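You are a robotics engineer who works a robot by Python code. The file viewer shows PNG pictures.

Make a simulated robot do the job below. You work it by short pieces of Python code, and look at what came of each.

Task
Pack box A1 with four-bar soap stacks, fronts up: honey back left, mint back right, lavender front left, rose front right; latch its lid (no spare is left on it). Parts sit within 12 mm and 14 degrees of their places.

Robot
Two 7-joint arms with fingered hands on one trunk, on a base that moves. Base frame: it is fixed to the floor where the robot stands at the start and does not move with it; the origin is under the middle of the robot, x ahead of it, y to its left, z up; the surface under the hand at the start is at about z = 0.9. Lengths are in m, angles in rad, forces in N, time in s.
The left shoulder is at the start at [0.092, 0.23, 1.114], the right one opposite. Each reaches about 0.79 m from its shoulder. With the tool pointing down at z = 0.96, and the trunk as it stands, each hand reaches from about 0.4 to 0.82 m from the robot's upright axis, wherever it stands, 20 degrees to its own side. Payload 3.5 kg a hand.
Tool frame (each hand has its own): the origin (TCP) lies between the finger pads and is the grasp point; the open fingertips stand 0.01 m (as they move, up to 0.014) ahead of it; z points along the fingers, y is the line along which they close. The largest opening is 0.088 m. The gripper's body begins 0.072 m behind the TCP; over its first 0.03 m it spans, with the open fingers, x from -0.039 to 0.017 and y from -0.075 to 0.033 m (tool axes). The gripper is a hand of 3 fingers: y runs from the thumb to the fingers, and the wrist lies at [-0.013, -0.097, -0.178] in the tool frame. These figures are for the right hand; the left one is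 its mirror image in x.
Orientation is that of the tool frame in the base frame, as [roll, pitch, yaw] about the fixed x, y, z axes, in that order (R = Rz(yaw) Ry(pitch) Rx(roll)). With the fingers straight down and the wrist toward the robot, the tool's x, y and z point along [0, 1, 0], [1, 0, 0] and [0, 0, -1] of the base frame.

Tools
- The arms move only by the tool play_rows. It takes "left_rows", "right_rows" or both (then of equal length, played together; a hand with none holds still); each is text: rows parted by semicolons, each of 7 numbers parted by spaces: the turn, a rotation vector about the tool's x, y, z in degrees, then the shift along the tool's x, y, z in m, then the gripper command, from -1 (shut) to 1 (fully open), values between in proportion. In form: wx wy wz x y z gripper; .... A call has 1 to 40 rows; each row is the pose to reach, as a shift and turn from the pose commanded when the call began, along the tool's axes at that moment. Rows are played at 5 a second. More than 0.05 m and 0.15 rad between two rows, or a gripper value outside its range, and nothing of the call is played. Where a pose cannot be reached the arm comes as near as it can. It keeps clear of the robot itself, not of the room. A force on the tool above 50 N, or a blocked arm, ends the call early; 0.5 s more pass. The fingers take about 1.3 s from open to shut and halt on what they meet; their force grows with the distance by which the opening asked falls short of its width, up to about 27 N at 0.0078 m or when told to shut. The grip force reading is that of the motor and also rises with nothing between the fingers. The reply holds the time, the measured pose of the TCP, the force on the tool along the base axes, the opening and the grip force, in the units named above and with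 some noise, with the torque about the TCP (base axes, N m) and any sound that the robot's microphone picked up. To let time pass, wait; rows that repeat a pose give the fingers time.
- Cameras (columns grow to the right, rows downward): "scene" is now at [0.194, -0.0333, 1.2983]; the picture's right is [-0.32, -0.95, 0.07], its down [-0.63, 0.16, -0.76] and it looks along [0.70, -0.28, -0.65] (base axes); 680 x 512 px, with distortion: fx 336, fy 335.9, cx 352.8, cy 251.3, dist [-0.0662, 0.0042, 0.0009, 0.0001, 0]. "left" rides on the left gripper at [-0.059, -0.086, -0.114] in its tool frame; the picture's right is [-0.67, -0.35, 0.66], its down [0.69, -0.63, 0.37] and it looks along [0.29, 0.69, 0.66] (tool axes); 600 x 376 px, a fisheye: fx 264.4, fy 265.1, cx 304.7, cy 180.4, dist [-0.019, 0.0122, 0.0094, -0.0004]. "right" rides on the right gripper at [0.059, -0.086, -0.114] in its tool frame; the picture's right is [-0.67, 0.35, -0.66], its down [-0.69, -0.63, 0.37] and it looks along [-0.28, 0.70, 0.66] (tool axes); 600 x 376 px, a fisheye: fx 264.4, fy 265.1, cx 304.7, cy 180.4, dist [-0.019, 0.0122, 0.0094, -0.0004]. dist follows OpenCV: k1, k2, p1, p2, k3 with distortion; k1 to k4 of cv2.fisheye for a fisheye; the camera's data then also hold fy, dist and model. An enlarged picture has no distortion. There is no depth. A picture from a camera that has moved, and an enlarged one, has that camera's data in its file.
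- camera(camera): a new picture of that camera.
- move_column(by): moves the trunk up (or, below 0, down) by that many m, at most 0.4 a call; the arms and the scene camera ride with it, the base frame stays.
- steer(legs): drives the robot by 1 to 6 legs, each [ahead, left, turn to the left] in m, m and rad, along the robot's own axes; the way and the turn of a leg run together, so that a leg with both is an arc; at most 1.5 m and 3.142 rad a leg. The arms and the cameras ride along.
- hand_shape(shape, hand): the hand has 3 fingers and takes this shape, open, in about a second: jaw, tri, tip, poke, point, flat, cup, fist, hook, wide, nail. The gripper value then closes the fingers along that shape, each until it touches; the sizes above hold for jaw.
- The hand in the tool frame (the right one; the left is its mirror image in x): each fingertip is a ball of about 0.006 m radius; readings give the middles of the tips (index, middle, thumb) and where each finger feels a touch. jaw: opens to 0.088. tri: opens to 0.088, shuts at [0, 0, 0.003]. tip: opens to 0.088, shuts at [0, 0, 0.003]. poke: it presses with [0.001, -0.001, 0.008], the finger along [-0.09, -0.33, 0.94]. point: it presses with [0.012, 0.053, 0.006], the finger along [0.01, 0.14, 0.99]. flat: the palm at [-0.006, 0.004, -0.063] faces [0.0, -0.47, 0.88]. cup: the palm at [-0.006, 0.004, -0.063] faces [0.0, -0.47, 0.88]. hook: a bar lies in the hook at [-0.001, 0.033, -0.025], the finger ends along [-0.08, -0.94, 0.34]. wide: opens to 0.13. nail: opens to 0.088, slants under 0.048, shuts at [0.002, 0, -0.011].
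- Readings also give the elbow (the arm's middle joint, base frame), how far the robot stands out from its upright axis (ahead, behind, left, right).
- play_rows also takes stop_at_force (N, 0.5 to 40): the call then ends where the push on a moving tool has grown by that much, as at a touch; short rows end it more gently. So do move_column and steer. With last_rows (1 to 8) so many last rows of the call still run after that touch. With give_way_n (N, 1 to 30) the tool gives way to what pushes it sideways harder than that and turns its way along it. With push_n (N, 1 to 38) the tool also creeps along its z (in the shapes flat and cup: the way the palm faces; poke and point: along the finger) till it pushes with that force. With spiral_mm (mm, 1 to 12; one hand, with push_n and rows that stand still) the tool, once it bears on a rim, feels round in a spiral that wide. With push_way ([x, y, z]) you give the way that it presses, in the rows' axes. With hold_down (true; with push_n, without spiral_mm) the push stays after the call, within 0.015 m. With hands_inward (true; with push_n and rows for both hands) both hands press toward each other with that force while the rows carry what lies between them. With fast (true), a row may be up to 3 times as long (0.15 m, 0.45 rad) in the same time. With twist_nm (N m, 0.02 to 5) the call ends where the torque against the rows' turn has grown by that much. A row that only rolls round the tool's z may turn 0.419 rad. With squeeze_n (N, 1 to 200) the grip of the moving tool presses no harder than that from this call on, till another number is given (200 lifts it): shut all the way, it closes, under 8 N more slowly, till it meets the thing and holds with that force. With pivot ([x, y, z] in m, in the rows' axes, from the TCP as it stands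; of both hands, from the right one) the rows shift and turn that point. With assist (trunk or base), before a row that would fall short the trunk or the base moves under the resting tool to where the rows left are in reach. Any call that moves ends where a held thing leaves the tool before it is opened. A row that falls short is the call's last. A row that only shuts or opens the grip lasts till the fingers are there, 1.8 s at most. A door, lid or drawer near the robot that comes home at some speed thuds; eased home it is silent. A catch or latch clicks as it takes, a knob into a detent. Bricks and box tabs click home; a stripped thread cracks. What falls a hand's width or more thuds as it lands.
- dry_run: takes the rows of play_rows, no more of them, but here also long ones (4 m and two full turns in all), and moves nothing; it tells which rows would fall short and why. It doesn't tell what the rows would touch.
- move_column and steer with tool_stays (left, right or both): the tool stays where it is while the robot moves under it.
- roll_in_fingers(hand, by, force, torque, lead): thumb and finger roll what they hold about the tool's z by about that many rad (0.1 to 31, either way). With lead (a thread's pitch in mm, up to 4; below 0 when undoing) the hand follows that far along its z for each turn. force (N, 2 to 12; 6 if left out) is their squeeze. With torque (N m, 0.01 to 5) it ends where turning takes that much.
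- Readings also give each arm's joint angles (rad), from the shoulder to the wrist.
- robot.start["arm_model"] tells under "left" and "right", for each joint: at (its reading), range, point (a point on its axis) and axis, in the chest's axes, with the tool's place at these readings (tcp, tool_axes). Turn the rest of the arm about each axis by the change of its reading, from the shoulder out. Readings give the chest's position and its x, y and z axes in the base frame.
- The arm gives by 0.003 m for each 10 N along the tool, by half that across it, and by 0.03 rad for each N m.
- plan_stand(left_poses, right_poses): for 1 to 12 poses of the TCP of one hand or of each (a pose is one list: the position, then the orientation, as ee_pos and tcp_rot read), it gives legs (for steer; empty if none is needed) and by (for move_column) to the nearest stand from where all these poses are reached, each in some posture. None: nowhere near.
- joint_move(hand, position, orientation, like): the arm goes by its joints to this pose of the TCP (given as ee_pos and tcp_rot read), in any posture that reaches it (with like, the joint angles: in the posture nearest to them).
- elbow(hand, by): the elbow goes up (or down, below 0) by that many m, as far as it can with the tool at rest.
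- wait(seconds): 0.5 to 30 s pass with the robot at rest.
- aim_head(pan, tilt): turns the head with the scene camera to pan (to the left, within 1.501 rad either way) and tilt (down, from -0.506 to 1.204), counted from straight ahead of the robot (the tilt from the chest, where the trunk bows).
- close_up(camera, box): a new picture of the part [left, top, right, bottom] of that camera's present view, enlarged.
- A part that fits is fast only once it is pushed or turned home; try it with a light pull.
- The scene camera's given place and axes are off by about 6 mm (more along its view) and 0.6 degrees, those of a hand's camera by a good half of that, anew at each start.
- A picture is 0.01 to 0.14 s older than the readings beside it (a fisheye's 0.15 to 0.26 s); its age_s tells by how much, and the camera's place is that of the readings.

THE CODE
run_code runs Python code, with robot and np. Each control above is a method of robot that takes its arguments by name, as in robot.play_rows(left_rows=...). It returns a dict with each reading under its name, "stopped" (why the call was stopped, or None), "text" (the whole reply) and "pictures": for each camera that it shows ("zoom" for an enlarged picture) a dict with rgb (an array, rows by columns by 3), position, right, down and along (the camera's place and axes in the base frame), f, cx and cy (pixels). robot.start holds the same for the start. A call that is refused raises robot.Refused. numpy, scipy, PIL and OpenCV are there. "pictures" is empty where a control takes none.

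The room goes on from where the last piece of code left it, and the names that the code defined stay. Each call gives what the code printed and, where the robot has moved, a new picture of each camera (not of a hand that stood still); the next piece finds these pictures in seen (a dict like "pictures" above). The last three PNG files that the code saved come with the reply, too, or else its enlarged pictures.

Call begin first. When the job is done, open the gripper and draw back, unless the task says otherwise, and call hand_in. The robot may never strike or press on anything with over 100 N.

Request:
begin()

```text
The code runs in /workdir/runs/start0.
time_s: 0.0
left_ee_pos: [0.466, -0.0279, 1.18]
left_tcp_rot: [-3.141, 0.0, 1.573]
left_contact_force: [-0.4, 1.0, -0.1]
left_wrist_torque: [0.01, -0.02, 0.0]
left_opening: 0.0876
left_grasp_force: 0.0
left_shape: jaw
left_fingertips: [[-0.0049, 0.0483, 0.0016], [0.0099, 0.0499, 0.0028], [0.0, -0.05, 0.0012]]
left_joint angles: [2.41, 0.744, -1.323, 1.644, 2.274, -1.983, 2.087]
left_elbow: [0.3205, 0.2639, 1.3091]
right_ee_pos: [0.3016, -0.4591, 1.2696]
right_tcp_rot: [-3.14, -0.001, 1.572]
right_contact_force: [0.5, -0.4, 1.4]
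right_wrist_torque: [0.01, 0.01, 0.01]
right_opening: 0.0876
right_grasp_force: 0.1
right_shape: jaw
right_fingertips: [[0.005, 0.0488, 0.0026], [-0.0089, 0.0494, 0.003], [-0.0007, -0.05, 0.0011]]
right_joint angles: [-0.298, 1.831, 1.681, 1.604, -2.655, 2.873, 2.164]
right_elbow: [0.0906, -0.5225, 1.1905]
trunk travel left (down, up): [-0.172, 0.282]
robot x, y, heading: [-0.0031, 0.0003, -0.001]
stands out: [0.531, 0.23, 0.317, 0.585]
chest position: [0.036, -0.0013, 1.0927]
chest axes: [[0.9774, 0.0004, -0.2115], [0.0, 1.0, 0.0017], [0.2115, -0.0016, 0.9774]]
head pan, tilt: [-0.332, 0.508]
at 0 s; pictures: scene, right, left
```

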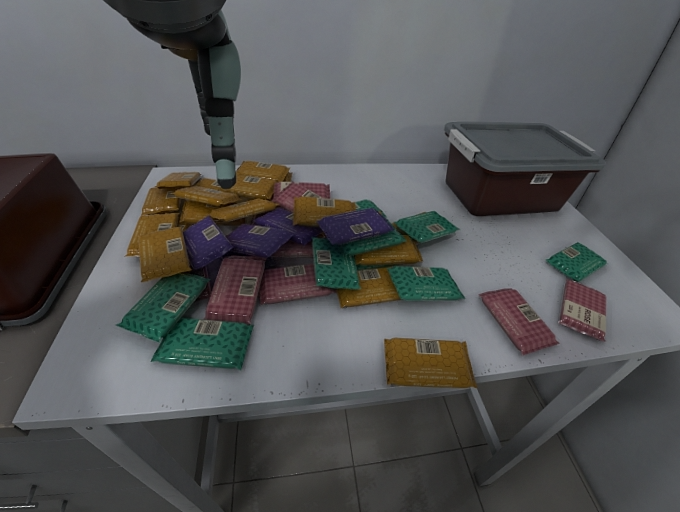

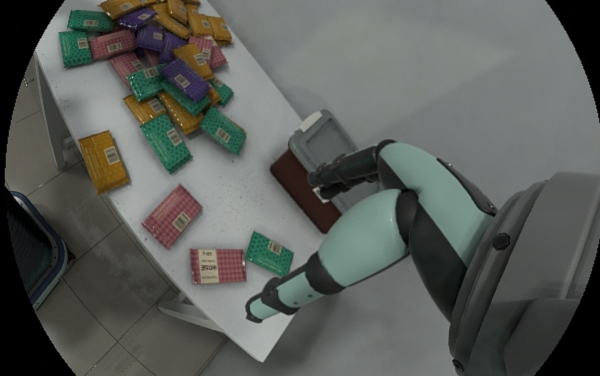

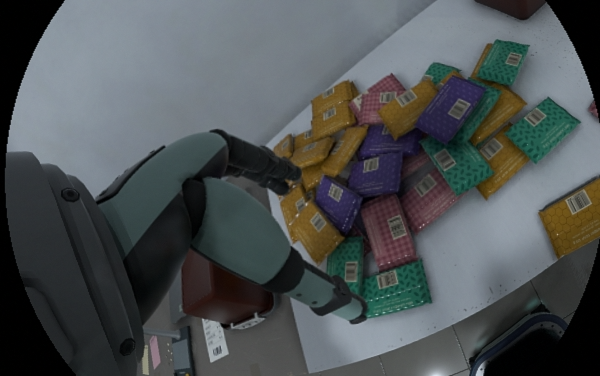

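```python
print(robot.start.keys())
print(robot.start['text'] if 'text' in robot.start else '')
for k,v in robot.start['pictures'].items():
    print(k,{a:b for a,b in v.items() if a!='rgb'})
print(robot.start['arm_model'])
r=robot.close_up(camera='scene',box=[430,100,630,250])
r=robot.close_up(camera='scene',box=[100,140,380,380])
r=robot.close_up(camera='scene',box=[350,190,650,410])
```

```text
dict_keys(['stopped', 'text', 'time_s', 'left_ee_pos', 'left_tcp_rot', 'left_contact_force', 'left_wrist_torque', 'left_opening', 'left_grasp_force', 'left_shape', 'left_fingertips', 'left_joint angles', 'left_elbow', 'right_ee_pos', 'right_tcp_rot', 'right_contact_force', 'right_wrist_torque', 'right_opening', 'right_grasp_force', 'right_shape', 'right_fingertips', 'right_joint angles', 'right_elbow', 'trunk travel left (down, up)', 'robot x, y, heading', 'stands out', 'chest position', 'chest axes', 'head pan, tilt', 'pictures', 'arm_model'])
time_s: 0.0
left_ee_pos: [0.466, -0.0279, 1.18]
left_tcp_rot: [-3.141, 0.0, 1.573]
left_contact_force: [-0.4, 1.0, -0.1]
left_wrist_torque: [0.01, -0.02, 0.0]
left_opening: 0.0876
left_grasp_force: 0.0
left_shape: jaw
left_fingertips: [[-0.0049, 0.0483, 0.0016], [0.0099, 0.0499, 0.0028], [0.0, -0.05, 0.0012]]
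left_joint angles: [2.41, 0.744, -1.323, 1.644, 2.274, -1.983, 2.087]
left_elbow: [0.3205, 0.2639, 1.3091]
right_ee_pos: [0.3016, -0.4591, 1.2696]
right_tcp_rot: [-3.14, -0.001, 1.572]
right_contact_force: [0.5, -0.4, 1.4]
right_wrist_torque: [0.01, 0.01, 0.01]
right_opening: 0.0876
right_grasp_force: 0.1
right_shape: jaw
right_fingertips: [[0.005, 0.0488, 0.0026], [-0.0089, 0.0494, 0.003], [-0.0007, -0.05, 0.0011]]
right_joint angles: [-0.298, 1.831, 1.681, 1.604, -2.655, 2.873, 2.164]
right_elbow: [0.0906, -0.5225, 1.1905]
trunk travel left (down, up): [-0.172, 0.282]
robot x, y, heading: [-0.0031, 0.0003, -0.001]
stands out: [0.531, 0.23, 0.317, 0.585]
chest position: [0.036, -0.0013, 1.0927]
chest axes: [[0.9774, 0.0004, -0.2115], [0.0, 1.0, 0.0017], [0.2115, -0.0016, 0.9774]]
head pan, tilt: [-0.332, 0.508]
scene {'position': array([ 0.194 , -0.0333,  1.2983]), 'right': array([-0.3174, -0.9459,  0.0671]), 'down': array([-0.6349,  0.1594, -0.756 ]), 'along': array([ 0.7044, -0.2826, -0.6511]), 'f': 336.0, 'cx': 352.8, 'cy': 251.3, 'fy': 335.9, 'dist': array([-0.0662,  0.0042,  0.0009,  0.0001,  0.    ]), 'model': 'radial', 'age_s': 0.049}
right {'position': array([ 0.2154, -0.4004,  1.3833]), 'right': array([ 0.3505, -0.6702,  0.6542]), 'down': array([-0.6294, -0.6858, -0.3653]), 'along': array([ 0.6935, -0.2838, -0.6622]), 'f': 264.4, 'cx': 304.7, 'cy': 180.4, 'fy': 265.1, 'dist': array([-0.019 ,  0.0122,  0.0094, -0.0004]), 'model': 'fisheye', 'age_s': 0.19}
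left {'position': array([ 0.3806, -0.0867,  1.2942]), 'right': array([-0.3483, -0.6708, -0.6548]), 'down': array([-0.6308,  0.6844, -0.3654]), 'along': array([ 0.6933,  0.2858, -0.6616]), 'f': 264.4, 'cx': 304.7, 'cy': 180.4, 'fy': 265.1, 'dist': array([-0.019 ,  0.0122,  0.0094, -0.0004]), 'model': 'fisheye', 'age_s': 0.182}
{'left': {'at': [2.40943, 0.74351, -1.32383, 1.6448, 2.27347, -1.98252, 2.08776], 'range': [[-1.15192, 2.96706], [-0.40143, 2.56563], [-2.56563, 2.56563], [0.03491, 2.51327], [-2.86234, 2.86234], [-2.86234, 2.86234], [-3.00197, 3.00197]], 'point': [[0.0369, 0.1748, 0.0004], [0.0501, 0.232, 0.0336], [0.1045, 0.2512, 0.1031], [0.2341, 0.2678, 0.271], [0.2563, 0.1813, 0.3062], [0.2661, -0.011, 0.3329], [0.3078, -0.0111, 0.297]], 'axis': [[0.0005, -0.9558, -0.294], [-0.7456, -0.1962, 0.6369], [-0.6017, -0.2125, -0.7699], [0.793, -0.0438, -0.6077], [-0.0506, 0.9892, -0.1374], [-0.8703, 0.427, -0.2456], [-0.7581, 0.0014, 0.6522]], 'slides': [False, False, False, False, False, False, False], 'tcp': [0.3986, -0.024, 0.1798], 'tool_axes': [[-0.0005, 1.0, -0.0027], [0.9771, 0.001, 0.2129], [0.2129, -0.0025, -0.9771]]}, 'right': {'at': [-0.29915, 1.83155, 1.68128, 1.60396, -2.65482, 2.87264, 2.16351], 'range': [[-1.15192, 2.96706], [-0.40143, 2.56563], [-2.56563, 2.56563], [0.03491, 2.51327], [-2.86234, 2.86234], [-2.86234, 2.86234], [-3.00197, 3.00197]], 'point': [[0.0368, -0.1712, 0.001], [0.0309, -0.2383, 0.0019], [0.0297, -0.3255, 0.0255], [0.0324, -0.5216, 0.108], [0.0492, -0.5231, 0.2024], [0.0852, -0.4674, 0.3852], [0.1269, -0.4675, 0.3493]], 'axis': [[-0.0011, -0.9549, 0.2971], [-0.9563, 0.0879, 0.2787], [-0.0126, -0.9652, 0.261], [-0.9827, 0.0602, 0.1752], [0.1852, 0.2862, 0.9401], [0.8473, 0.4845, 0.2177], [0.7583, -0.0009, -0.6519]], 'slides': [False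, False, False, False, False, False, False], 'tcp': [0.2177, -0.455, 0.2321], 'tool_axes': [[-0.0004, 1.0, -0.0019], [0.977, 0.0008, 0.2133], [0.2133, -0.0018, -0.977]]}}
at 0 s; pictures: 002_zoom.png, 003_zoom.png, 004_zoom.png
```

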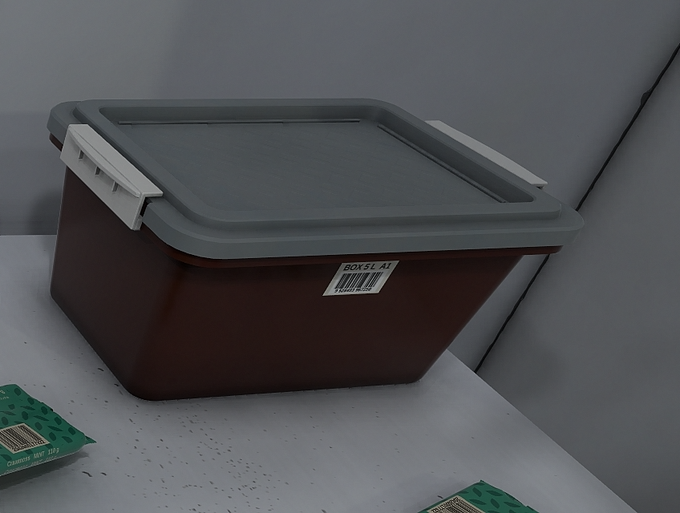

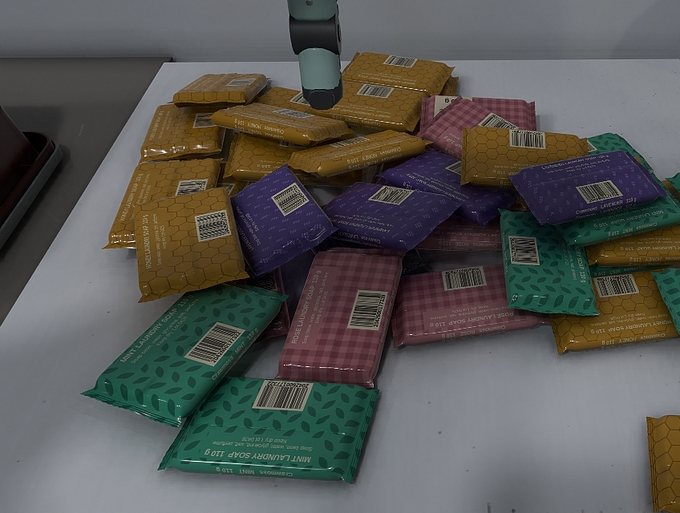

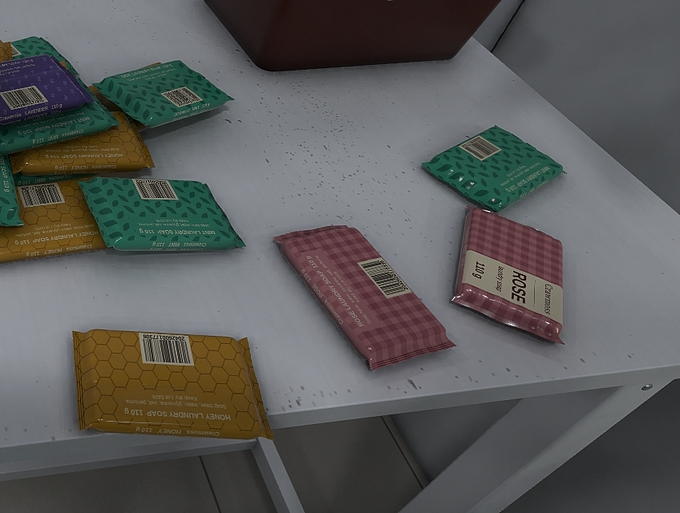

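```python
from PIL import Image
import cv2
def save(img,name):
    Image.fromarray(np.ascontiguousarray(img).astype(np.uint8)).save(name)
r=robot.close_up(camera='scene',box=[510,160,570,200]); a=r['pictures']['zoom']['rgb']; save(a,'a.png')
r=robot.aim_head(pan=0.7,tilt=0.5); save(r['pictures']['scene']['rgb'],'b.png')
r=robot.aim_head(pan=-0.9,tilt=0.5); save(r['pictures']['scene']['rgb'],'c.png')
r=robot.aim_head(pan=-0.2,tilt=0.55)
print(r['text'])
```

```text
Traceback (most recent call last):
  File "code2", line 7, in <module>
    r=robot.aim_head(pan=0.7,tilt=0.5); save(r['pictures']['scene']['rgb'],'b.png')
                                             ~~~~~~~~~~~~~^^^^^^^^^
KeyError: 'scene'
at 2 s; pictures: scene, a.png
```

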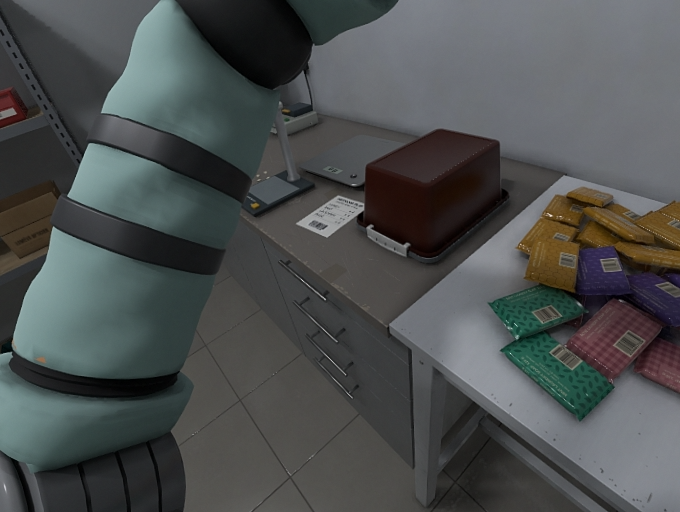

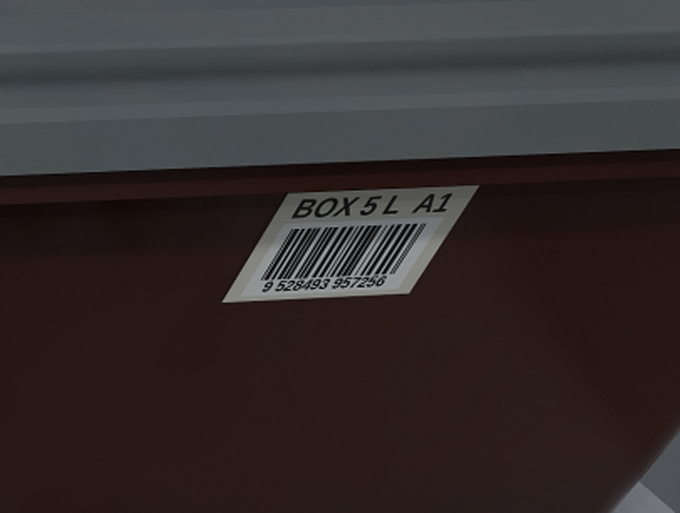

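```python
r=robot.close_up(camera='scene',box=[285,180,385,255]); save(r['pictures']['zoom']['rgb'],'a.png')
r=robot.close_up(camera='scene',box=[340,110,540,270]); save(r['pictures']['zoom']['rgb'],'b.png')
r=robot.aim_head(pan=-0.9,tilt=0.5); r=robot.camera(camera='scene'); save(r['pictures']['scene']['rgb'],'c.png')
r=robot.aim_head(pan=-0.3,tilt=0.55)
print(r['text'])
```

```text
time_s: 5.2
left_ee_pos: [0.4663, -0.0277, 1.18]
left_tcp_rot: [-3.141, -0.002, 1.573]
left_contact_force: [-0.7, -0.4, -0.1]
left_wrist_torque: [0.0, 0.01, -0.02]
left_opening: 0.0876
left_grasp_force: 0.0
left_shape: jaw
left_fingertips: [[-0.0049, 0.0483, 0.0016], [0.0099, 0.0499, 0.0028], [0.0, -0.05, 0.0012]]
left_joint angles: [2.409, 0.744, -1.325, 1.642, 2.274, -1.983, 2.086]
left_elbow: [0.3206, 0.2673, 1.307]
right_ee_pos: [0.3016, -0.4596, 1.2693]
right_tcp_rot: [-3.14, -0.003, 1.572]
right_contact_force: [0.2, 0.3, -0.1]
right_wrist_torque: [0.03, 0.0, 0.02]
right_opening: 0.0876
right_grasp_force: 0.1
right_shape: jaw
right_fingertips: [[0.005, 0.0488, 0.0026], [-0.0089, 0.0494, 0.003], [-0.0007, -0.05, 0.0011]]
right_joint angles: [-0.298, 1.831, 1.681, 1.602, -2.655, 2.873, 2.162]
right_elbow: [0.0914, -0.5224, 1.1875]
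trunk travel left (down, up): [-0.172, 0.282]
robot x, y, heading: [-0.0031, 0.0003, -0.001]
stands out: [0.531, 0.23, 0.317, 0.586]
chest position: [0.036, -0.0013, 1.0927]
chest axes: [[0.9774, 0.0004, -0.2115], [0.0, 1.0, 0.0017], [0.2115, -0.0017, 0.9774]]
head pan, tilt: [-0.298, 0.548]
at 5 s; pictures: scene, a.png, b.png, c.png
```

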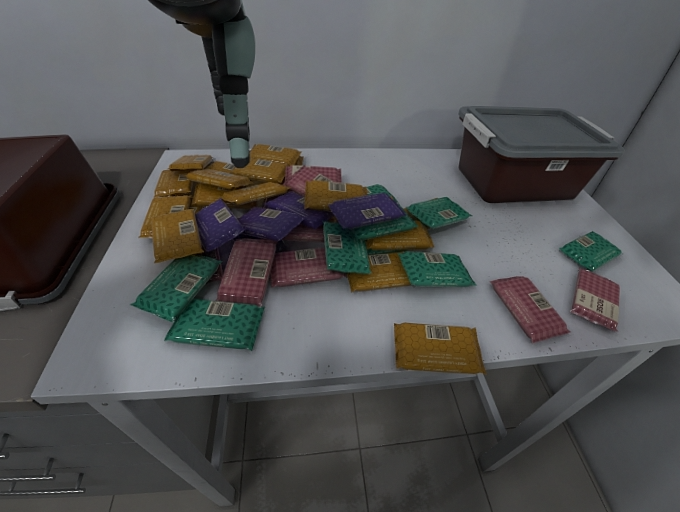

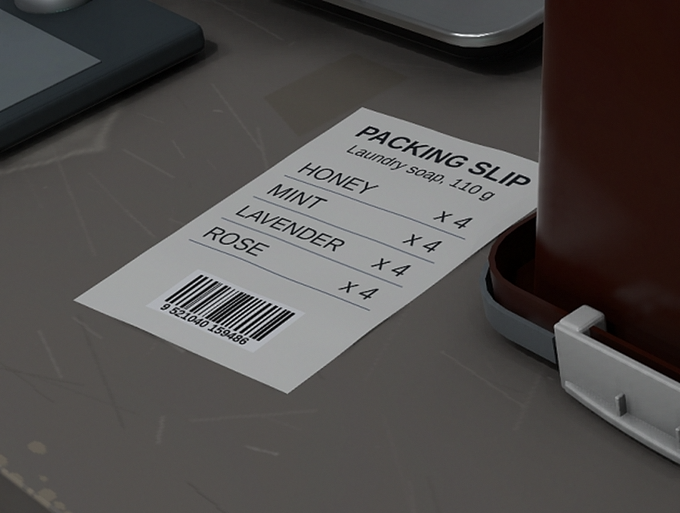

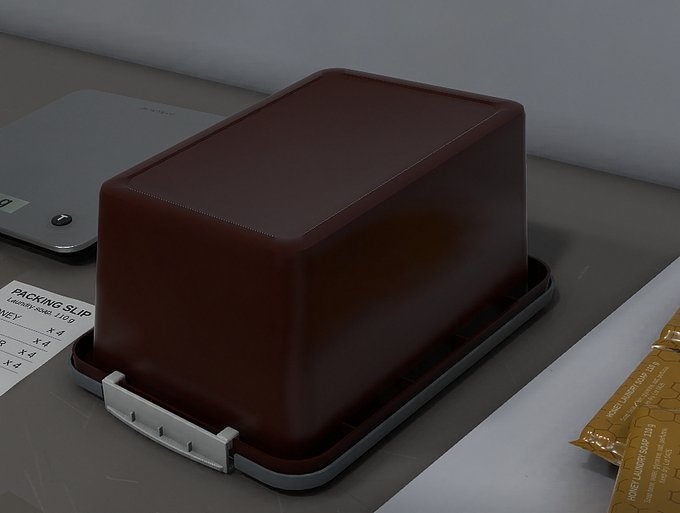

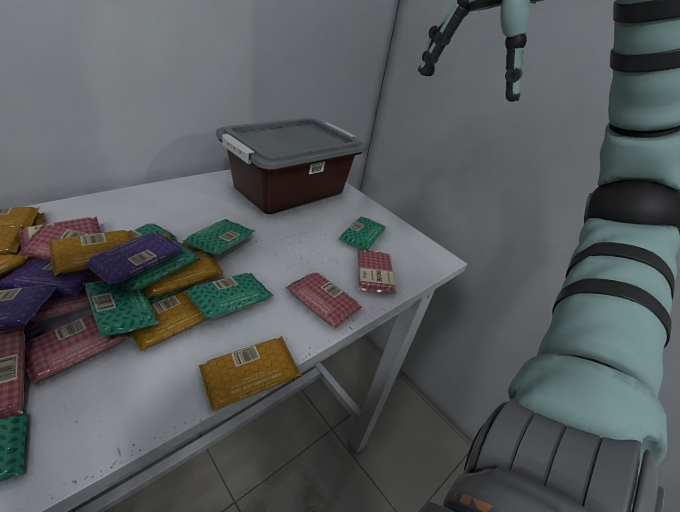

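```python
from scipy.spatial.transform import Rotation as Rot
from PIL import ImageDraw
np.set_printoptions(precision=4,suppress=True,linewidth=150)
def camR(c): return np.stack([c['right'],c['down'],c['along']],1)
def proj(c,P):
    P=np.asarray(P,float); sh=P.shape[:-1]
    Q=(P.reshape(-1,3)-c['position'])@camR(c)
    fx=c['f']; fy=c.get('fy',fx); m=c.get('model',None); d=c.get('dist',None)
    if m=='fisheye':
        rr=np.hypot(Q[:,0],Q[:,1])+1e-12; th=np.arctan2(rr,Q[:,2])
        td=th*(1+d[0]*th**2+d[1]*th**4+d[2]*th**6+d[3]*th**8)
        x=Q[:,0]/rr*td; y=Q[:,1]/rr*td
        bad=th>1.45
    else:
        z=np.maximum(Q[:,2],1e-6); x=Q[:,0]/z; y=Q[:,1]/z; r2=x*x+y*y
        bad=(Q[:,2]<1e-3)
        if d is not None and m=='radial':
            bad|=r2>2.6
            k=1+d[0]*r2+d[1]*r2**2+d[4]*r2**3
            x,y=x*k+2*d[2]*x*y+d[3]*(r2+2*x*x), y*k+d[2]*(r2+2*y*y)+2*d[3]*x*y
    uv=np.stack([x*fx+c['cx'],y*fy+c['cy']],1); uv[bad]=-1e4
    return uv.reshape(sh+(2,))
def ray(c,uv):
    uv=np.asarray(uv,float).reshape(-1,2)
    fx=c['f']; fy=c.get('fy',fx); m=c.get('model',None); d=c.get('dist',None)
    x=(uv[:,0]-c['cx'])/fx; y=(uv[:,1]-c['cy'])/fy
    if m=='fisheye':
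        td=np.hypot(x,y)+1e-12; th=td.copy()
        for i in range(15): th=td/(1+d[0]*th**2+d[1]*th**4+d[2]*th**6+d[3]*th**8)
        v=np.stack([x/td*np.sin(th),y/td*np.sin(th),np.cos(th)],1)
    else:
        if m=='radial':
            x0,y0=x.copy(),y.copy()
            for i in range(25):
                r2=x*x+y*y; k=1+d[0]*r2+d[1]*r2**2+d[4]*r2**3
                x,y=(x0-(2*d[2]*x*y+d[3]*(r2+2*x*x)))/k,(y0-(d[2]*(r2+2*y*y)+2*d[3]*x*y))/k
        v=np.stack([x,y,np.ones_like(x)],1)
    v=v@camR(c).T
    return v/np.linalg.norm(v,axis=1,keepdims=True)
def onz(c,uv,z):
    v=ray(c,uv); t=(z-c['position'][2])/v[:,2]
    P=c['position']+v*t[:,None]
    return P[0] if np.ndim(uv)==1 else P
def tri(obs):
    A=np.zeros((3,3)); b=np.zeros(3); L=[]
    for c,uv in obs:
        v=ray(c,uv)[0]; M=np.eye(3)-np.outer(v,v); A+=M; b+=M@c['position']; L.append((M,c['position']))
    P=np.linalg.solve(A,b)
    return P,[round(float(np.linalg.norm(M@(P-p))),4) for M,p in L]
def ortho(c,z,xr,yr,res=0.001,grid=0.05,name=None,gain=1.4):
    # up = +x, right = -y
    xs=np.arange(xr[1],xr[0],-res); ys=np.arange(yr[1],yr[0],-res)
    X,Y=np.meshgrid(xs,ys,indexing='ij'); P=np.stack([X,Y,np.full_like(X,z)],-1)
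    uv=proj(c,P).astype(np.float32)
    im=cv2.remap(c['rgb'],uv[...,0],uv[...,1],cv2.INTER_CUBIC)
    im=np.clip(im.astype(float)*gain,0,255).astype(np.uint8)
    I=Image.fromarray(im)
    if grid:
        D=ImageDraw.Draw(I,'RGBA')
        for x in np.arange(np.ceil(xr[0]/grid)*grid,xr[1],grid):
            v=(xr[1]-x)/res; D.line([(0,v),(I.width,v)],fill=(255,255,0,70)); D.text((2,v-11),'%.2f'%x,fill=(255,255,0,255))
        for y in np.arange(np.ceil(yr[0]/grid)*grid,yr[1],grid):
            u=(yr[1]-y)/res; D.line([(u,0),(u,I.height)],fill=(255,255,0,70)); D.text((u+2,2),'%.2f'%y,fill=(255,255,0,255))
    if name: I.save(name)
    return I
c=seen['scene']; S0=robot.start['pictures']
ortho(c,0.9,(0.2,0.95),(-0.8,0.35),name='a.png')
# table corner triangulation
print(tri([(S0['scene'],(13,424)),(S0['left'],(309,372))]))
print(tri([(S0['scene'],(385,339)),(S0['right'],(77,139)),(S0['left'],(540,210))]))
print(tri([(S0['scene'],(428,347)),(S0['right'],(112,155)),(S0['left'],(579,201))]))
print(tri([(S0['scene'],(528,312)),(S0['right'],(181,221))]))
```

```text
(array([0.4297, 0.2561, 0.908 ]), [0.0019, 0.0019])
(array([ 0.3933, -0.1802,  0.9367]), [0.0174, 0.0403, 0.0259])
(array([ 0.3912, -0.2415,  0.9149]), [0.0078, 0.0028, 0.0058])
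(array([ 0.405 , -0.4246,  0.907 ]), [0.0054, 0.0054])
at 5 s; pictures: a.png
```

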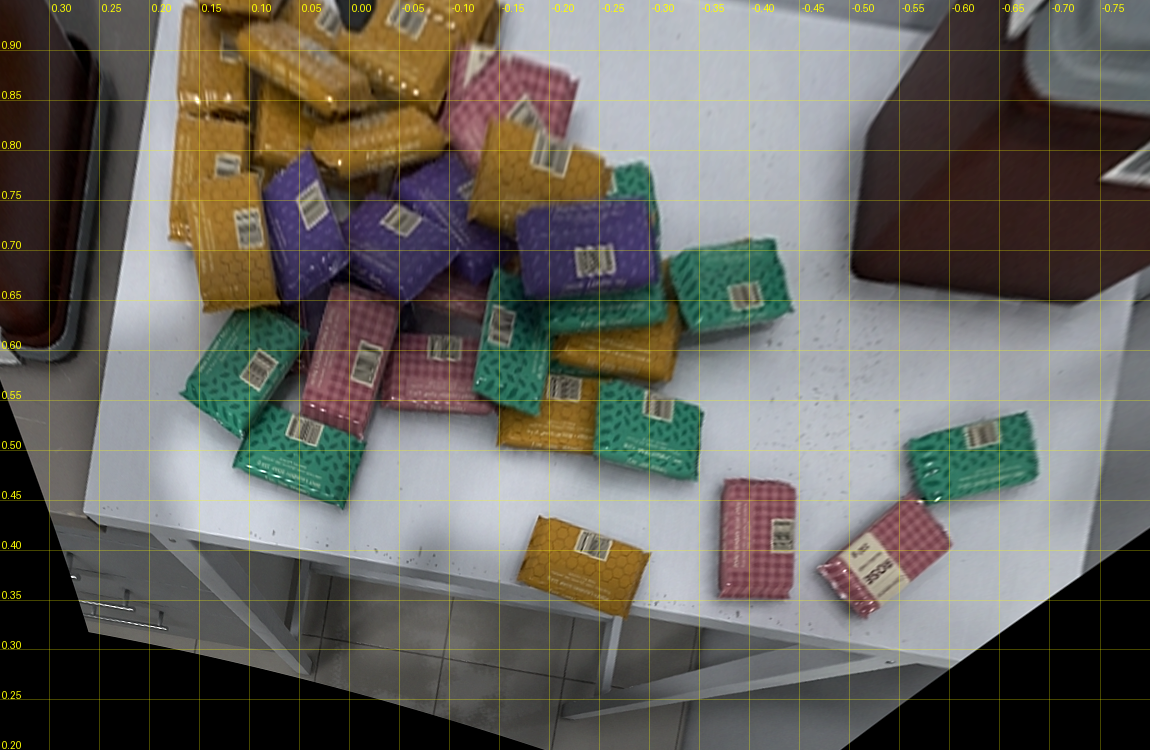

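```python
import time
c0=S0['scene']
for uv in [(13,424),(152,167),(300,399),(679,346),(575,207),(445,164)]:
    print(uv,onz(c0,uv,0.9))
print('floor/wall',[onz(c0,uv,0.0) for uv in [(562,437),(600,508)]])
r=robot.close_up(camera='right',box=[230,80,400,260]); save(r['pictures']['zoom']['rgb'],'a.png')
r=robot.aim_head(pan=-1.3,tilt=0.9); r=robot.camera(camera='scene'); cR=r['pictures']['scene']; save(cR['rgb'],'b.png')
r=robot.aim_head(pan=-0.6,tilt=0.45); r=robot.camera(camera='scene'); c1=r['pictures']['scene']
ortho(c1,0.9,(0.2,1.1),(-0.95,0.1),name='c.png')
```

```text
(13, 424) [0.4356 0.2643 0.9   ]
(152, 167) [1.0475 0.174  0.9   ]
(300, 399) [ 0.3822 -0.0576  0.9   ]
(679, 346) [ 0.2827 -0.6352  0.9   ]
(575, 207) [ 0.6498 -0.787   0.9   ]
(445, 164) [ 0.9129 -0.5718  0.9   ]
floor/wall [array([ 0.3546, -1.037 ,  0.    ]), array([ 0.1147, -0.9943,  0.    ])]
at 8 s; pictures: scene, a.png, b.png, c.png
```

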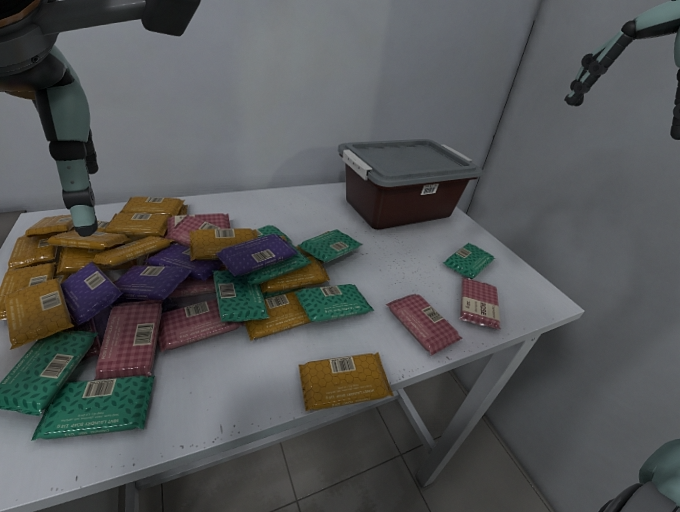

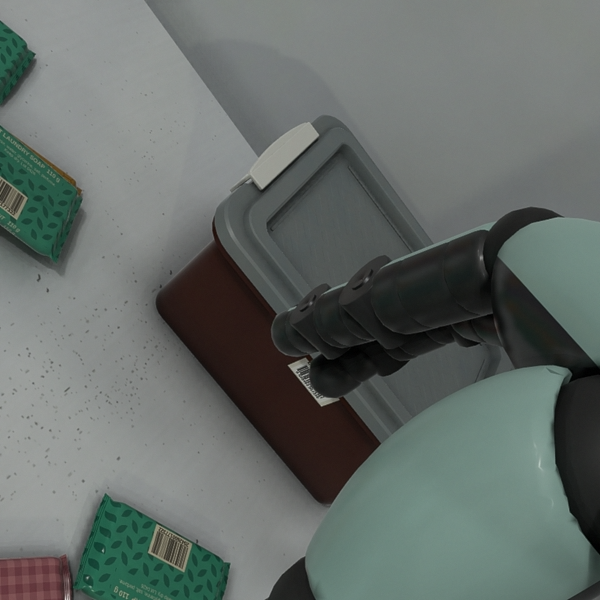

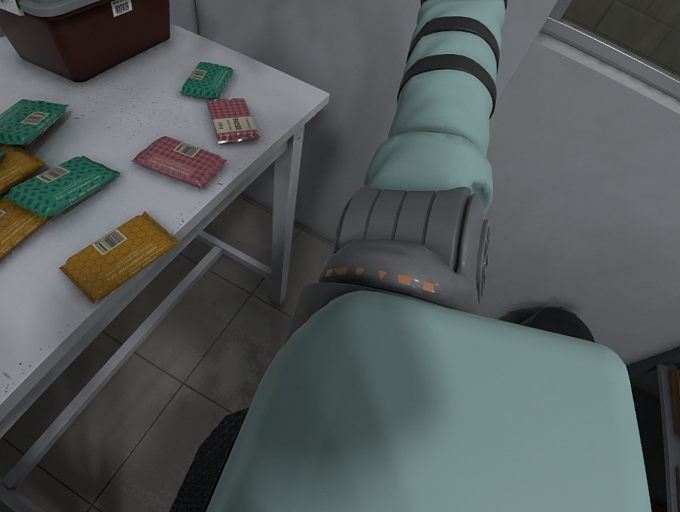

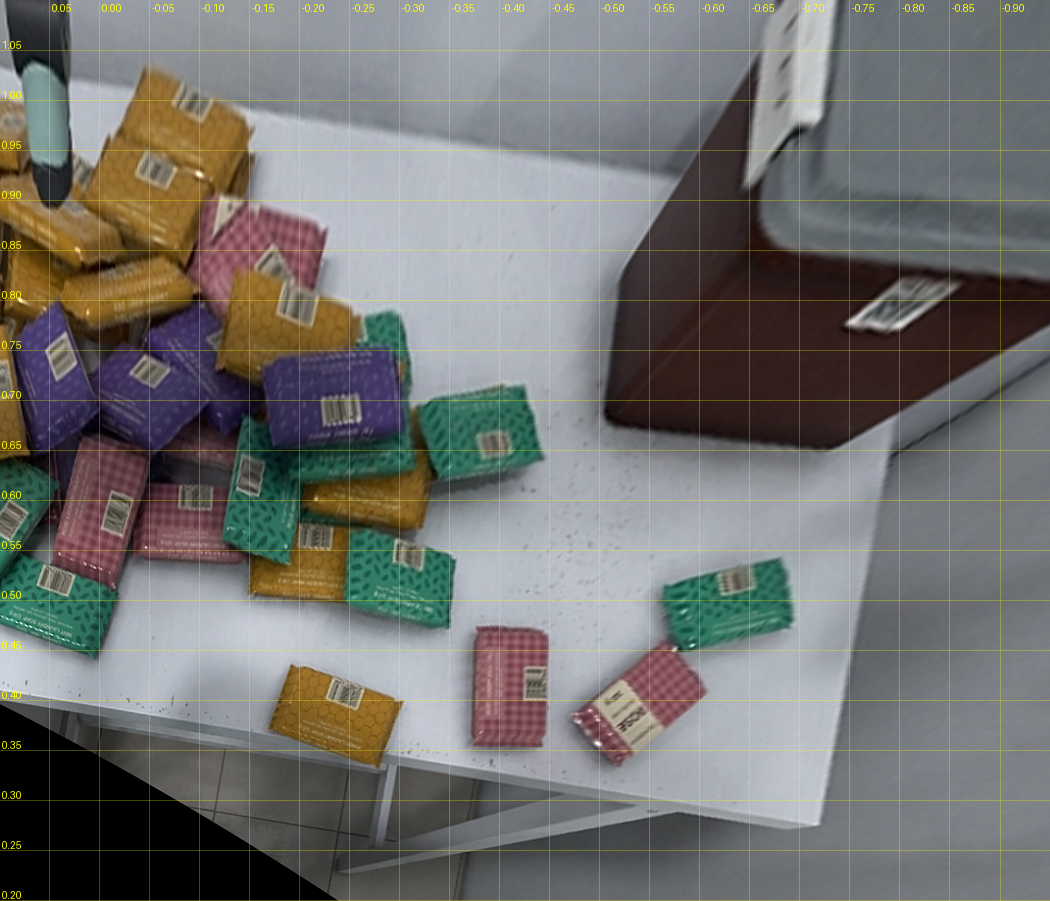

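```python
TH=np.radians(-9.3); TO=np.array([0.4356,0.2643,0]); TR=Rot.from_euler('z',TH).as_matrix()
def T2B(p): return np.asarray(p,float)@TR.T+TO
def B2T(p): return (np.asarray(p,float)-TO)@TR
def camT(c):
    d=dict(c); d['position']=B2T(c['position'])
    for k in ('right','down','along'): d[k]=np.asarray(c[k])@TR
    return d
def Rx(a): return Rot.from_euler('x',a,degrees=True).as_matrix()
def Ry(a): return Rot.from_euler('y',a,degrees=True).as_matrix()
def Rz(a): return Rot.from_euler('z',a,degrees=True).as_matrix()
DOWN=np.array([[0,1,0],[1,0,0],[0,0,-1.]])
ST={'r':None}; GRIP={'left':1.0,'right':1.0}
def upd(r):
    if 'left_ee_pos' in r: ST['r']=r
    return r
def pose(h,r=None):
    r=r or ST['r']
    return B2T(r[h+'_ee_pos']), TR.T@Rot.from_euler('xyz',r[h+'_tcp_rot']).as_matrix()
def force(h,r=None):
    r=r or ST['r']; return np.asarray(r[h+'_contact_force'])@TR
def toB(p,R): return list(map(float,T2B(p))), list(map(float,Rot.from_matrix(TR@R).as_euler('xyz')))
def cam(n): return camT(robot.camera(camera=n)['pictures'][n])
def zoom(n,box): return camT(robot.close_up(camera=n,box=[int(b) for b in box])['pictures']['zoom'])
def brief(h,r=None):
    r=r or ST['r']; p,R=pose(h,r)
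    print(h,'p',p,'z',R[:,2].round(2),'y',R[:,1].round(2),'F',force(h,r).round(1),'open',r[h+'_opening'],'gf',r[h+'_grasp_force'],'q',r[h+'_joint angles'],'elb',B2T(r[h+'_elbow']).round(2),'stop:',r['stopped'])
def extra(r):
    keys=('time_s','left_','right_','trunk travel','robot x','stands out','chest ','head pan')
    for l in r['text'].split('\n'):
        if (not l.startswith(keys)) or 'touch' in l: print('  >',l)
def interp(p0,R0,p1,R1,n):
    rv=Rot.from_matrix(R0.T@R1).as_rotvec()
    return [(p0+(p1-p0)*s, R0@Rot.from_rotvec(rv*s).as_matrix()) for s in np.arange(1,n+1)/n]
def nsteps(p0,R0,p1,R1,dp,da):
    return max(1,int(np.ceil(np.linalg.norm(p1-p0)/dp-1e-6)),int(np.ceil(Rot.from_matrix(R0.T@R1).magnitude()/da-1e-6)))
def rowtxt(p0,R0,seq,g):
    gs=g if np.ndim(g) else [g]*len(seq)
    return '; '.join(' '.join('%.5f'%v for v in list(np.degrees(Rot.from_matrix(R0.T@R).as_rotvec()))+list(R0.T@(p-p0))+[gg]) for (p,R),gg in zip(seq,gs))
def path(h,wps,dp=0.03,da=0.11):
    p,R=pose(h); seq=[]
    for w in wps:
        p1=np.asarray(w[0],float) if w[0] is not None else p; R1=w[1] if w[1] is not None else R
        seq+=interp(p,R,p1,R1,nsteps(p,R,p1,R1,dp,da)); p,R=p1,R1
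    return seq
def go(h,wps,g=None,dp=0.03,da=0.11,hold=0,quiet=False,**kw):
    if g is not None: GRIP[h]=g
    seq=path(h,wps,dp,da); seq+=[seq[-1]]*hold
    while seq:
        p0,R0=pose(h); part,seq=seq[:40],seq[40:]
        r=upd(robot.play_rows(**{h+'_rows':rowtxt(p0,R0,part,GRIP[h])},**kw))
        if r['stopped']: break
    if not quiet: brief(h); extra(r)
    return r
def dry(h,wps,dp=0.05,da=0.15):
    seq=path(h,wps,dp,da)
    if len(seq)>40: seq=[seq[i] for i in np.linspace(0,len(seq)-1,40).astype(int)]
    p0,R0=pose(h); r=robot.dry_run(**{h+'_rows':rowtxt(p0,R0,seq,GRIP[h])}); return r['text']
def jm(h,p,R,like=None):
    a,b=toB(p,R); kw={} if like is None else {'like':[float(x) for x in like]}
    r=upd(robot.joint_move(hand=h,position=a,orientation=b,**kw)); brief(h); extra(r); return r
AM=robot.start['arm_model']
def chest(r=None):
    r=r or ST['r']; return B2T(r['chest position']), TR.T@np.array(r['chest axes']).T
def rodr(a,t):
    K=np.array([[0,-a[2],a[1]],[a[2],0,-a[0]],[-a[1],a[0],0]]); return np.eye(3)+np.sin(t)*K+(1-np.cos(t))*K@K
AMn={h:{k:np.array(v,float) for k,v in AM[h].items()} for h in AM}
for h in AMn: AMn[h]['axis']/=np.linalg.norm(AMn[h]['axis'],axis=1,keepdims=True)
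def fk(h,q,ch=None):
    m=AMn[h]; cp,cR=ch or chest(); R=cR.copy(); t=cp.copy(); pts=[]; axs=[]
    for i in range(7):
        pts.append(R@m['point'][i]+t); axs.append(R@m['axis'][i])
        Ri=rodr(m['axis'][i],q[i]-m['at'][i]); t=t+R@(m['point'][i]-Ri@m['point'][i]); R=R@Ri
    return R@m['tcp']+t, R@m['tool_axes'].T, np.array(pts), np.array(axs)
def ik(h,p,R,q0,ch=None,it=80,marg=0.06):
    m=AMn[h]; q=np.array(q0,float); lo=m['range'][:,0]+marg; hi=m['range'][:,1]-marg; q=np.clip(q,lo,hi)
    for k in range(it):
        pp,RR,pts,axs=fk(h,q,ch)
        e=np.r_[p-pp,0.3*Rot.from_matrix(R@RR.T).as_rotvec()]
        if np.linalg.norm(e)<5e-4: break
        J=np.vstack([np.cross(axs,pp-pts).T,0.3*axs.T])
        for rep in range(2):
            dq=J.T@np.linalg.solve(J@J.T+1e-3*np.eye(6),e)
            blk=((q<=lo+1e-9)&(dq<0))|((q>=hi-1e-9)&(dq>0))
            if not blk.any(): break
            J[:,blk]=0
        s=np.abs(dq).max(); q=np.clip(q+dq*min(1,0.4/max(s,1e-9)),lo,hi)
    return q,float(np.linalg.norm(e))
def iks(h,p,R,ch=None,n=25,seed=0):
    rng=np.random.default_rng(seed); m=AMn[h]; out=[]
    for i in range(n):
        q,e=ik(h,np.asarray(p,float),R,rng.uniform(m['range'][:,0],m['range'][:,1]),ch)
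        if e<1e-3: out.append(q)
    return out
r=upd(robot.wait(seconds=0.5))
for h in ('left','right'):
    brief(h); p,R,pts,_=fk(h,r[h+'_joint angles']); print(p,R.round(3),pts)
print('robot T',B2T([-0.003,0,0]))
t=time.time(); s=iks('right',[0.1,-0.7,1.1],DOWN); print(time.time()-t); print(np.array(s).round(2))
```

```text
left p [ 0.0775 -0.2832  1.18  ] z [-0.  0. -1.] y [ 0.99  0.16 -0.  ] F [-0.2 -0.  -0.3] open 0.0876 gf 0.1 q [2.409, 0.744, -1.325, 1.644, 2.274, -1.983, 2.086] elb [-0.11 -0.02  1.31] stop: None
[ 0.0748 -0.2808  1.1838] [[-0.163  0.987  0.   ]
 [ 0.987  0.163  0.001]
 [ 0.001  0.001 -1.   ]] [[-0.344  -0.1483  1.0856]
 [-0.3336 -0.0887  1.1153]
 [-0.2697 -0.0588  1.1718]
 [-0.1122 -0.0163  1.3084]
 [-0.0693 -0.0969  1.3379]
 [-0.0229 -0.2842  1.3616]
 [ 0.0098 -0.2788  1.3177]]
right p [-0.0153 -0.736   1.2694] z [-0.  0. -1.] y [ 0.99  0.16 -0.  ] F [-0.1  0.2  0.1] open 0.0876 gf 0.0 q [-0.298, 1.831, 1.681, 1.602, -2.655, 2.873, 2.162] elb [-0.21 -0.83  1.19] stop: None
[-0.0195 -0.7341  1.2729] [[-0.163  0.987  0.002]
 [ 0.987  0.163  0.002]
 [ 0.002  0.003 -1.   ]] [[-0.2881 -0.4898  1.0856]
 [-0.2827 -0.5569  1.0876]
 [-0.2648 -0.6424  1.1107]
 [-0.2134 -0.8328  1.1904]
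 [-0.1773 -0.8288  1.2791]
 [-0.1134 -0.7627  1.4505]
 [-0.0806 -0.7573  1.4066]]
robot T [-0.3901 -0.3317  0.    ]
0.9080483913421631
[[ 2.84  0.34  2.11  2.05 -1.47 -1.18 -1.21]
 [ 0.34  1.52  0.63  1.98 -2.49  2.18  2.94]
 [ 0.34  1.52  0.63  1.98 -2.48  2.18  2.94]
 [ 0.74  2.51 -0.56  2.01  2.42 -0.89  0.56]
 [ 1.1   2.29 -0.7   2.03  2.23 -1.18  0.82]
 [ 0.34  1.52  0.63  1.98 -2.49  2.18  2.94]
 [ 0.64  1.29  0.56  2.    2.44 -2.75  1.7 ]
 [ 0.65  1.28  0.56  2.    2.47 -2.8   1.73]
 [-0.7   1.74  1.37  1.94  2.1  -1.66  1.08]
 [ 2.9   2.18 -2.15  2.05  2.06 -1.82  1.13]
 [ 1.92  0.18  1.32  2.06  0.69  2.8   0.44]
 [ 0.1   1.62  0.76  1.97  2.15 -1.97  1.23]]
at 9 s; pictures: scene
```

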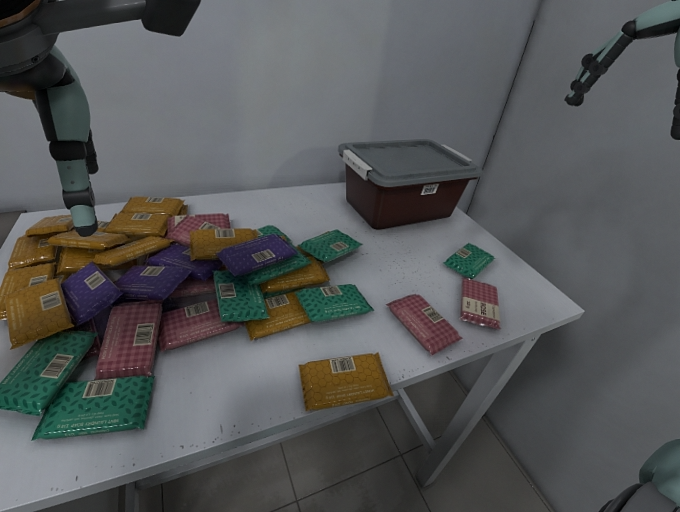

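```python
r=upd(robot.move_column(by=0.15)); print(r['text'])
r=upd(robot.aim_head(pan=0.0,tilt=1.2)); c=cam('scene'); save(c['rgb'],'a.png'); cdn=c; print(c['position'],c['along'])
r=upd(robot.aim_head(pan=-1.5,tilt=0.6)); c=cam('scene'); save(c['rgb'],'b.png'); crt=c
r=upd(robot.aim_head(pan=-0.35,tilt=0.75))
```

```text
time_s: 11.2
left_ee_pos: [0.4687, -0.0277, 1.3293]
left_tcp_rot: [3.141, 0.0, 1.572]
left_contact_force: [0.6, 0.6, 0.9]
left_wrist_torque: [0.01, -0.02, 0.01]
left_opening: 0.0876
left_grasp_force: 0.1
left_shape: jaw
left_fingertips: [[-0.0049, 0.0483, 0.0016], [0.0099, 0.0499, 0.0028], [0.0, -0.05, 0.0012]]
left_joint angles: [2.309, 0.679, -1.517, 1.494, 2.21, -1.714, 1.833]
left_elbow: [0.2656, 0.254, 1.4773]
right_ee_pos: [0.3015, -0.4599, 1.4181]
right_tcp_rot: [3.141, 0.001, 1.572]
right_contact_force: [0.0, 0.1, -0.3]
right_wrist_torque: [-0.03, 0.0, 0.02]
right_opening: 0.0877
right_grasp_force: 0.1
right_shape: jaw
right_fingertips: [[0.005, 0.0488, 0.0026], [-0.0089, 0.0494, 0.003], [-0.0007, -0.05, 0.0011]]
right_joint angles: [0.171, 1.888, 0.874, 1.569, -2.236, 2.414, 2.505]
right_elbow: [0.0449, -0.5196, 1.3609]
trunk travel left (down, up): [-0.322, 0.132]
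robot x, y, heading: [-0.0031, 0.0003, -0.001]
stands out: [0.532, 0.23, 0.313, 0.584]
chest position: [-0.0134, -0.0029, 1.2454]
chest axes: [[0.9987, 0.0001, -0.0513], [0.0, 1.0, 0.0019], [0.0513, -0.0019, 0.9987]]
head pan, tilt: [-0.599, 0.45]
[-0.3135 -0.3217  1.4211] [ 0.3115  0.0524 -0.9488]
at 16 s; pictures: scene, right, left, a.png, b.png
```

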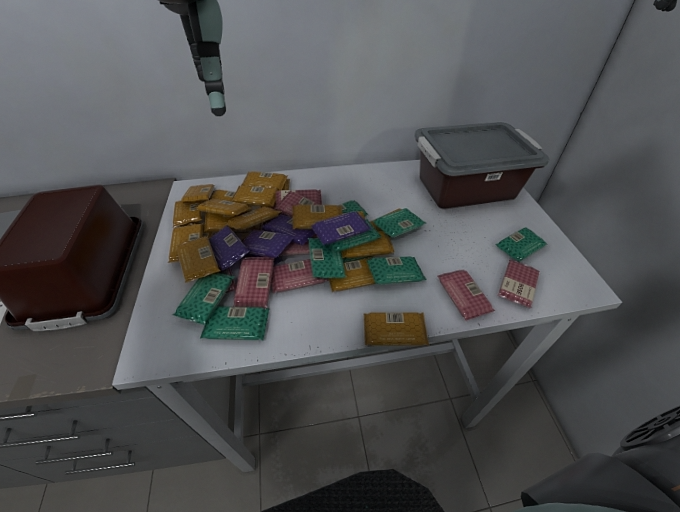

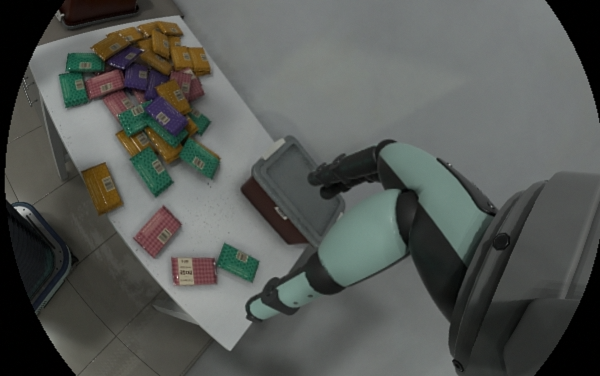

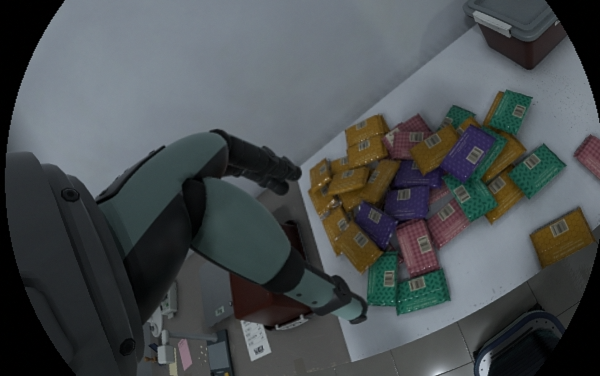

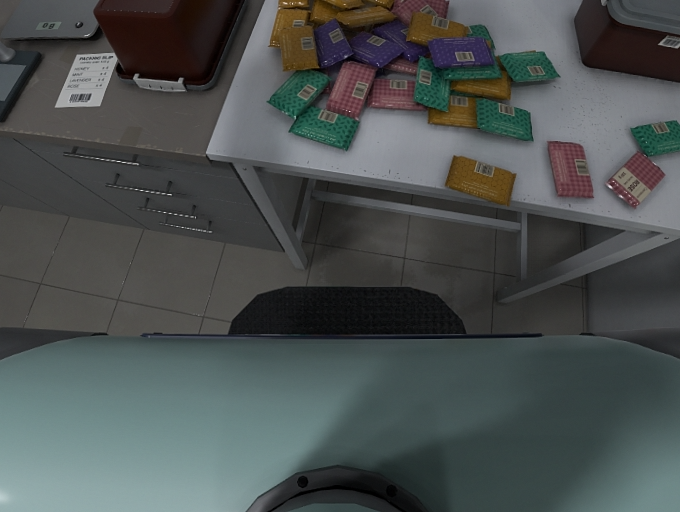

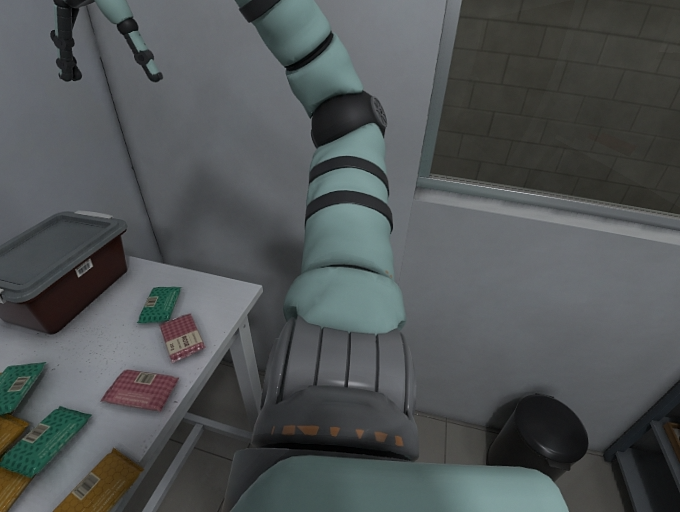

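```python
cl=camT(seen['left']); cr=camT(seen['right']); cs=camT(seen['scene'])
for z in (0.15,0.25,0.35):
    print(z,onz(cl,[(476,370),(485,342),(543,311),(560,322)],z).round(3).tolist(),onz(cr,[(20,203),(35,210),(73,256),(70,272),(38,315)],z).round(3).tolist())
print('legs',onz(cdn,[(303,269),(503,302)],0)); print('wall right',onz(crt,[(420,413),(600,450)],0))
print('bin',onz(crt,[(500,440),(585,440),(545,480)],0.25))
print('table corners',onz(cs,[(113,386),(175,181),(621,303)],0.9))
c0T=camT(S0['scene'])
print(tri([(cs,(113,386)),(c0T,(13,424)),(cdn,(206,154))]))
print(tri([(cs,(175,181)),(c0T,(152,167))]))
print(tri([(cs,(621,303)),(camT(c1),(584,311)),(crt,(262,286))]))
# wall corner line: two views
for uv in [(630,10),(550,160)]:
    v=ray(cs,uv)[0]; t=(-1.3-cs['position'][1])/v[1]; print('corner',cs['position']+t*v)
ortho(cl,0.25,(-0.6,0.3),(-0.8,0.1),res=0.002,name='a.png'); ortho(cr,0.25,(-0.6,0.3),(-0.8,0.1),res=0.002,name='b.png')
```

```text
0.15 [[-0.28, -0.114, 0.15], [-0.176, -0.198, 0.15], [-0.183, -0.482, 0.15], [-0.266, -0.527, 0.15]] [[-0.235, -0.099, 0.15], [-0.186, -0.173, 0.15], [-0.15, -0.464, 0.15], [-0.21, -0.511, 0.15], [-0.466, -0.557, 0.15]]
0.25 [[-0.258, -0.133, 0.25], [-0.162, -0.21, 0.25], [-0.169, -0.473, 0.25], [-0.245, -0.514, 0.25]] [[-0.226, -0.142, 0.25], [-0.18, -0.21, 0.25], [-0.147, -0.48, 0.25], [-0.203, -0.524, 0.25], [-0.44, -0.567, 0.25]]
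0.35 [[-0.236, -0.152, 0.35], [-0.148, -0.222, 0.35], [-0.155, -0.463, 0.35], [-0.225, -0.501, 0.35]] [[-0.217, -0.185, 0.35], [-0.175, -0.248, 0.35], [-0.145, -0.497, 0.35], [-0.196, -0.537, 0.35], [-0.415, -0.577, 0.35]]
legs [[ 0.0372 -0.0406  0.    ]
 [ 0.03   -0.9177  0.    ]]
wall right [[-0.5297 -1.32    0.    ]
 [-1.3411 -1.3291  0.    ]]
bin [[-0.7977 -1.1318  0.25  ]
 [-1.1246 -1.2035  0.25  ]
 [-0.9401 -1.0221  0.25  ]]
table corners [[ 0.0028  0.0019  0.9   ]
 [ 0.6184  0.0024  0.9   ]
 [-0.0025 -0.988   0.9   ]]
(array([0.0071, 0.0101, 0.8894]), [0.0019, 0.0018, 0.002])
(array([ 0.5915, -0.0048,  0.9148]), [0.0031, 0.0031])
(array([ 0.0076, -1.0154,  0.885 ]), [0.0065, 0.0015, 0.0057])
corner [ 0.6209 -1.3     1.3263]
corner [ 0.6666 -1.3     0.8222]
at 16 s; pictures: a.png, b.png
```

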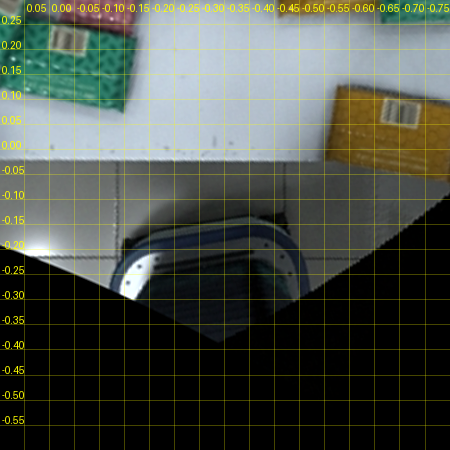

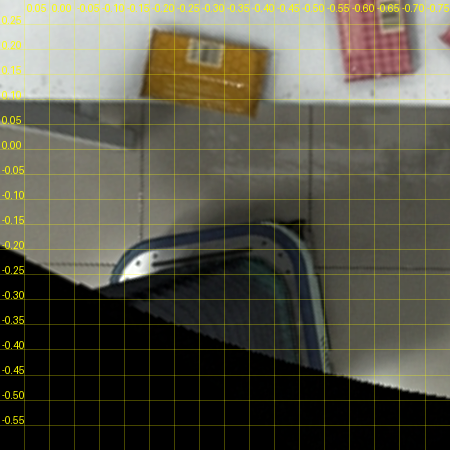

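```python
def base():
    x,y,h=ST['r']['robot x, y, heading']; p=B2T([x,y,0]); return np.array([p[0],p[1],h-TH])
def drive(x,y,hd=0.0,**kw):
    b=base(); d=Rot.from_euler('z',-b[2]).apply([x-b[0],y-b[1],0]); legs=[]
    if abs(hd-b[2])>0.02:
        legs.append([0,0,float(hd-b[2])]); d=Rot.from_euler('z',-hd).apply([x-b[0],y-b[1],0])
    legs.append([float(d[0]),float(d[1]),0.0])
    r=upd(robot.steer(legs=legs,**kw)); print('base',base(),r['stopped'],r['stands out']); extra(r); return r
drive(-0.33,-0.60)
r=upd(robot.aim_head(pan=-0.2,tilt=0.6))
brief('left');brief('right')
```

```text
base [-0.3281 -0.5856  0.0053] None [0.532, 0.254, 0.309, 0.587]
left p [ 0.1404 -0.6136  1.3307] z [ 0. -0. -1.] y [1.   0.01 0.  ] F [ 0.2  0.1 -0.1] open 0.0876 gf 0.1 q [2.313, 0.677, -1.517, 1.494, 2.21, -1.716, 1.836] elb [-0.06 -0.33  1.48] stop: None
right p [-0.0218 -1.0463  1.4203] z [-0. -0. -1.] y [ 1.    0.01 -0.  ] F [-0.2 -0.6  0.1] open 0.0877 gf 0.1 q [0.173, 1.89, 0.876, 1.564, -2.241, 2.423, 2.494] elb [-0.28 -1.11  1.36] stop: None
at 21 s; pictures: scene, right, left
```

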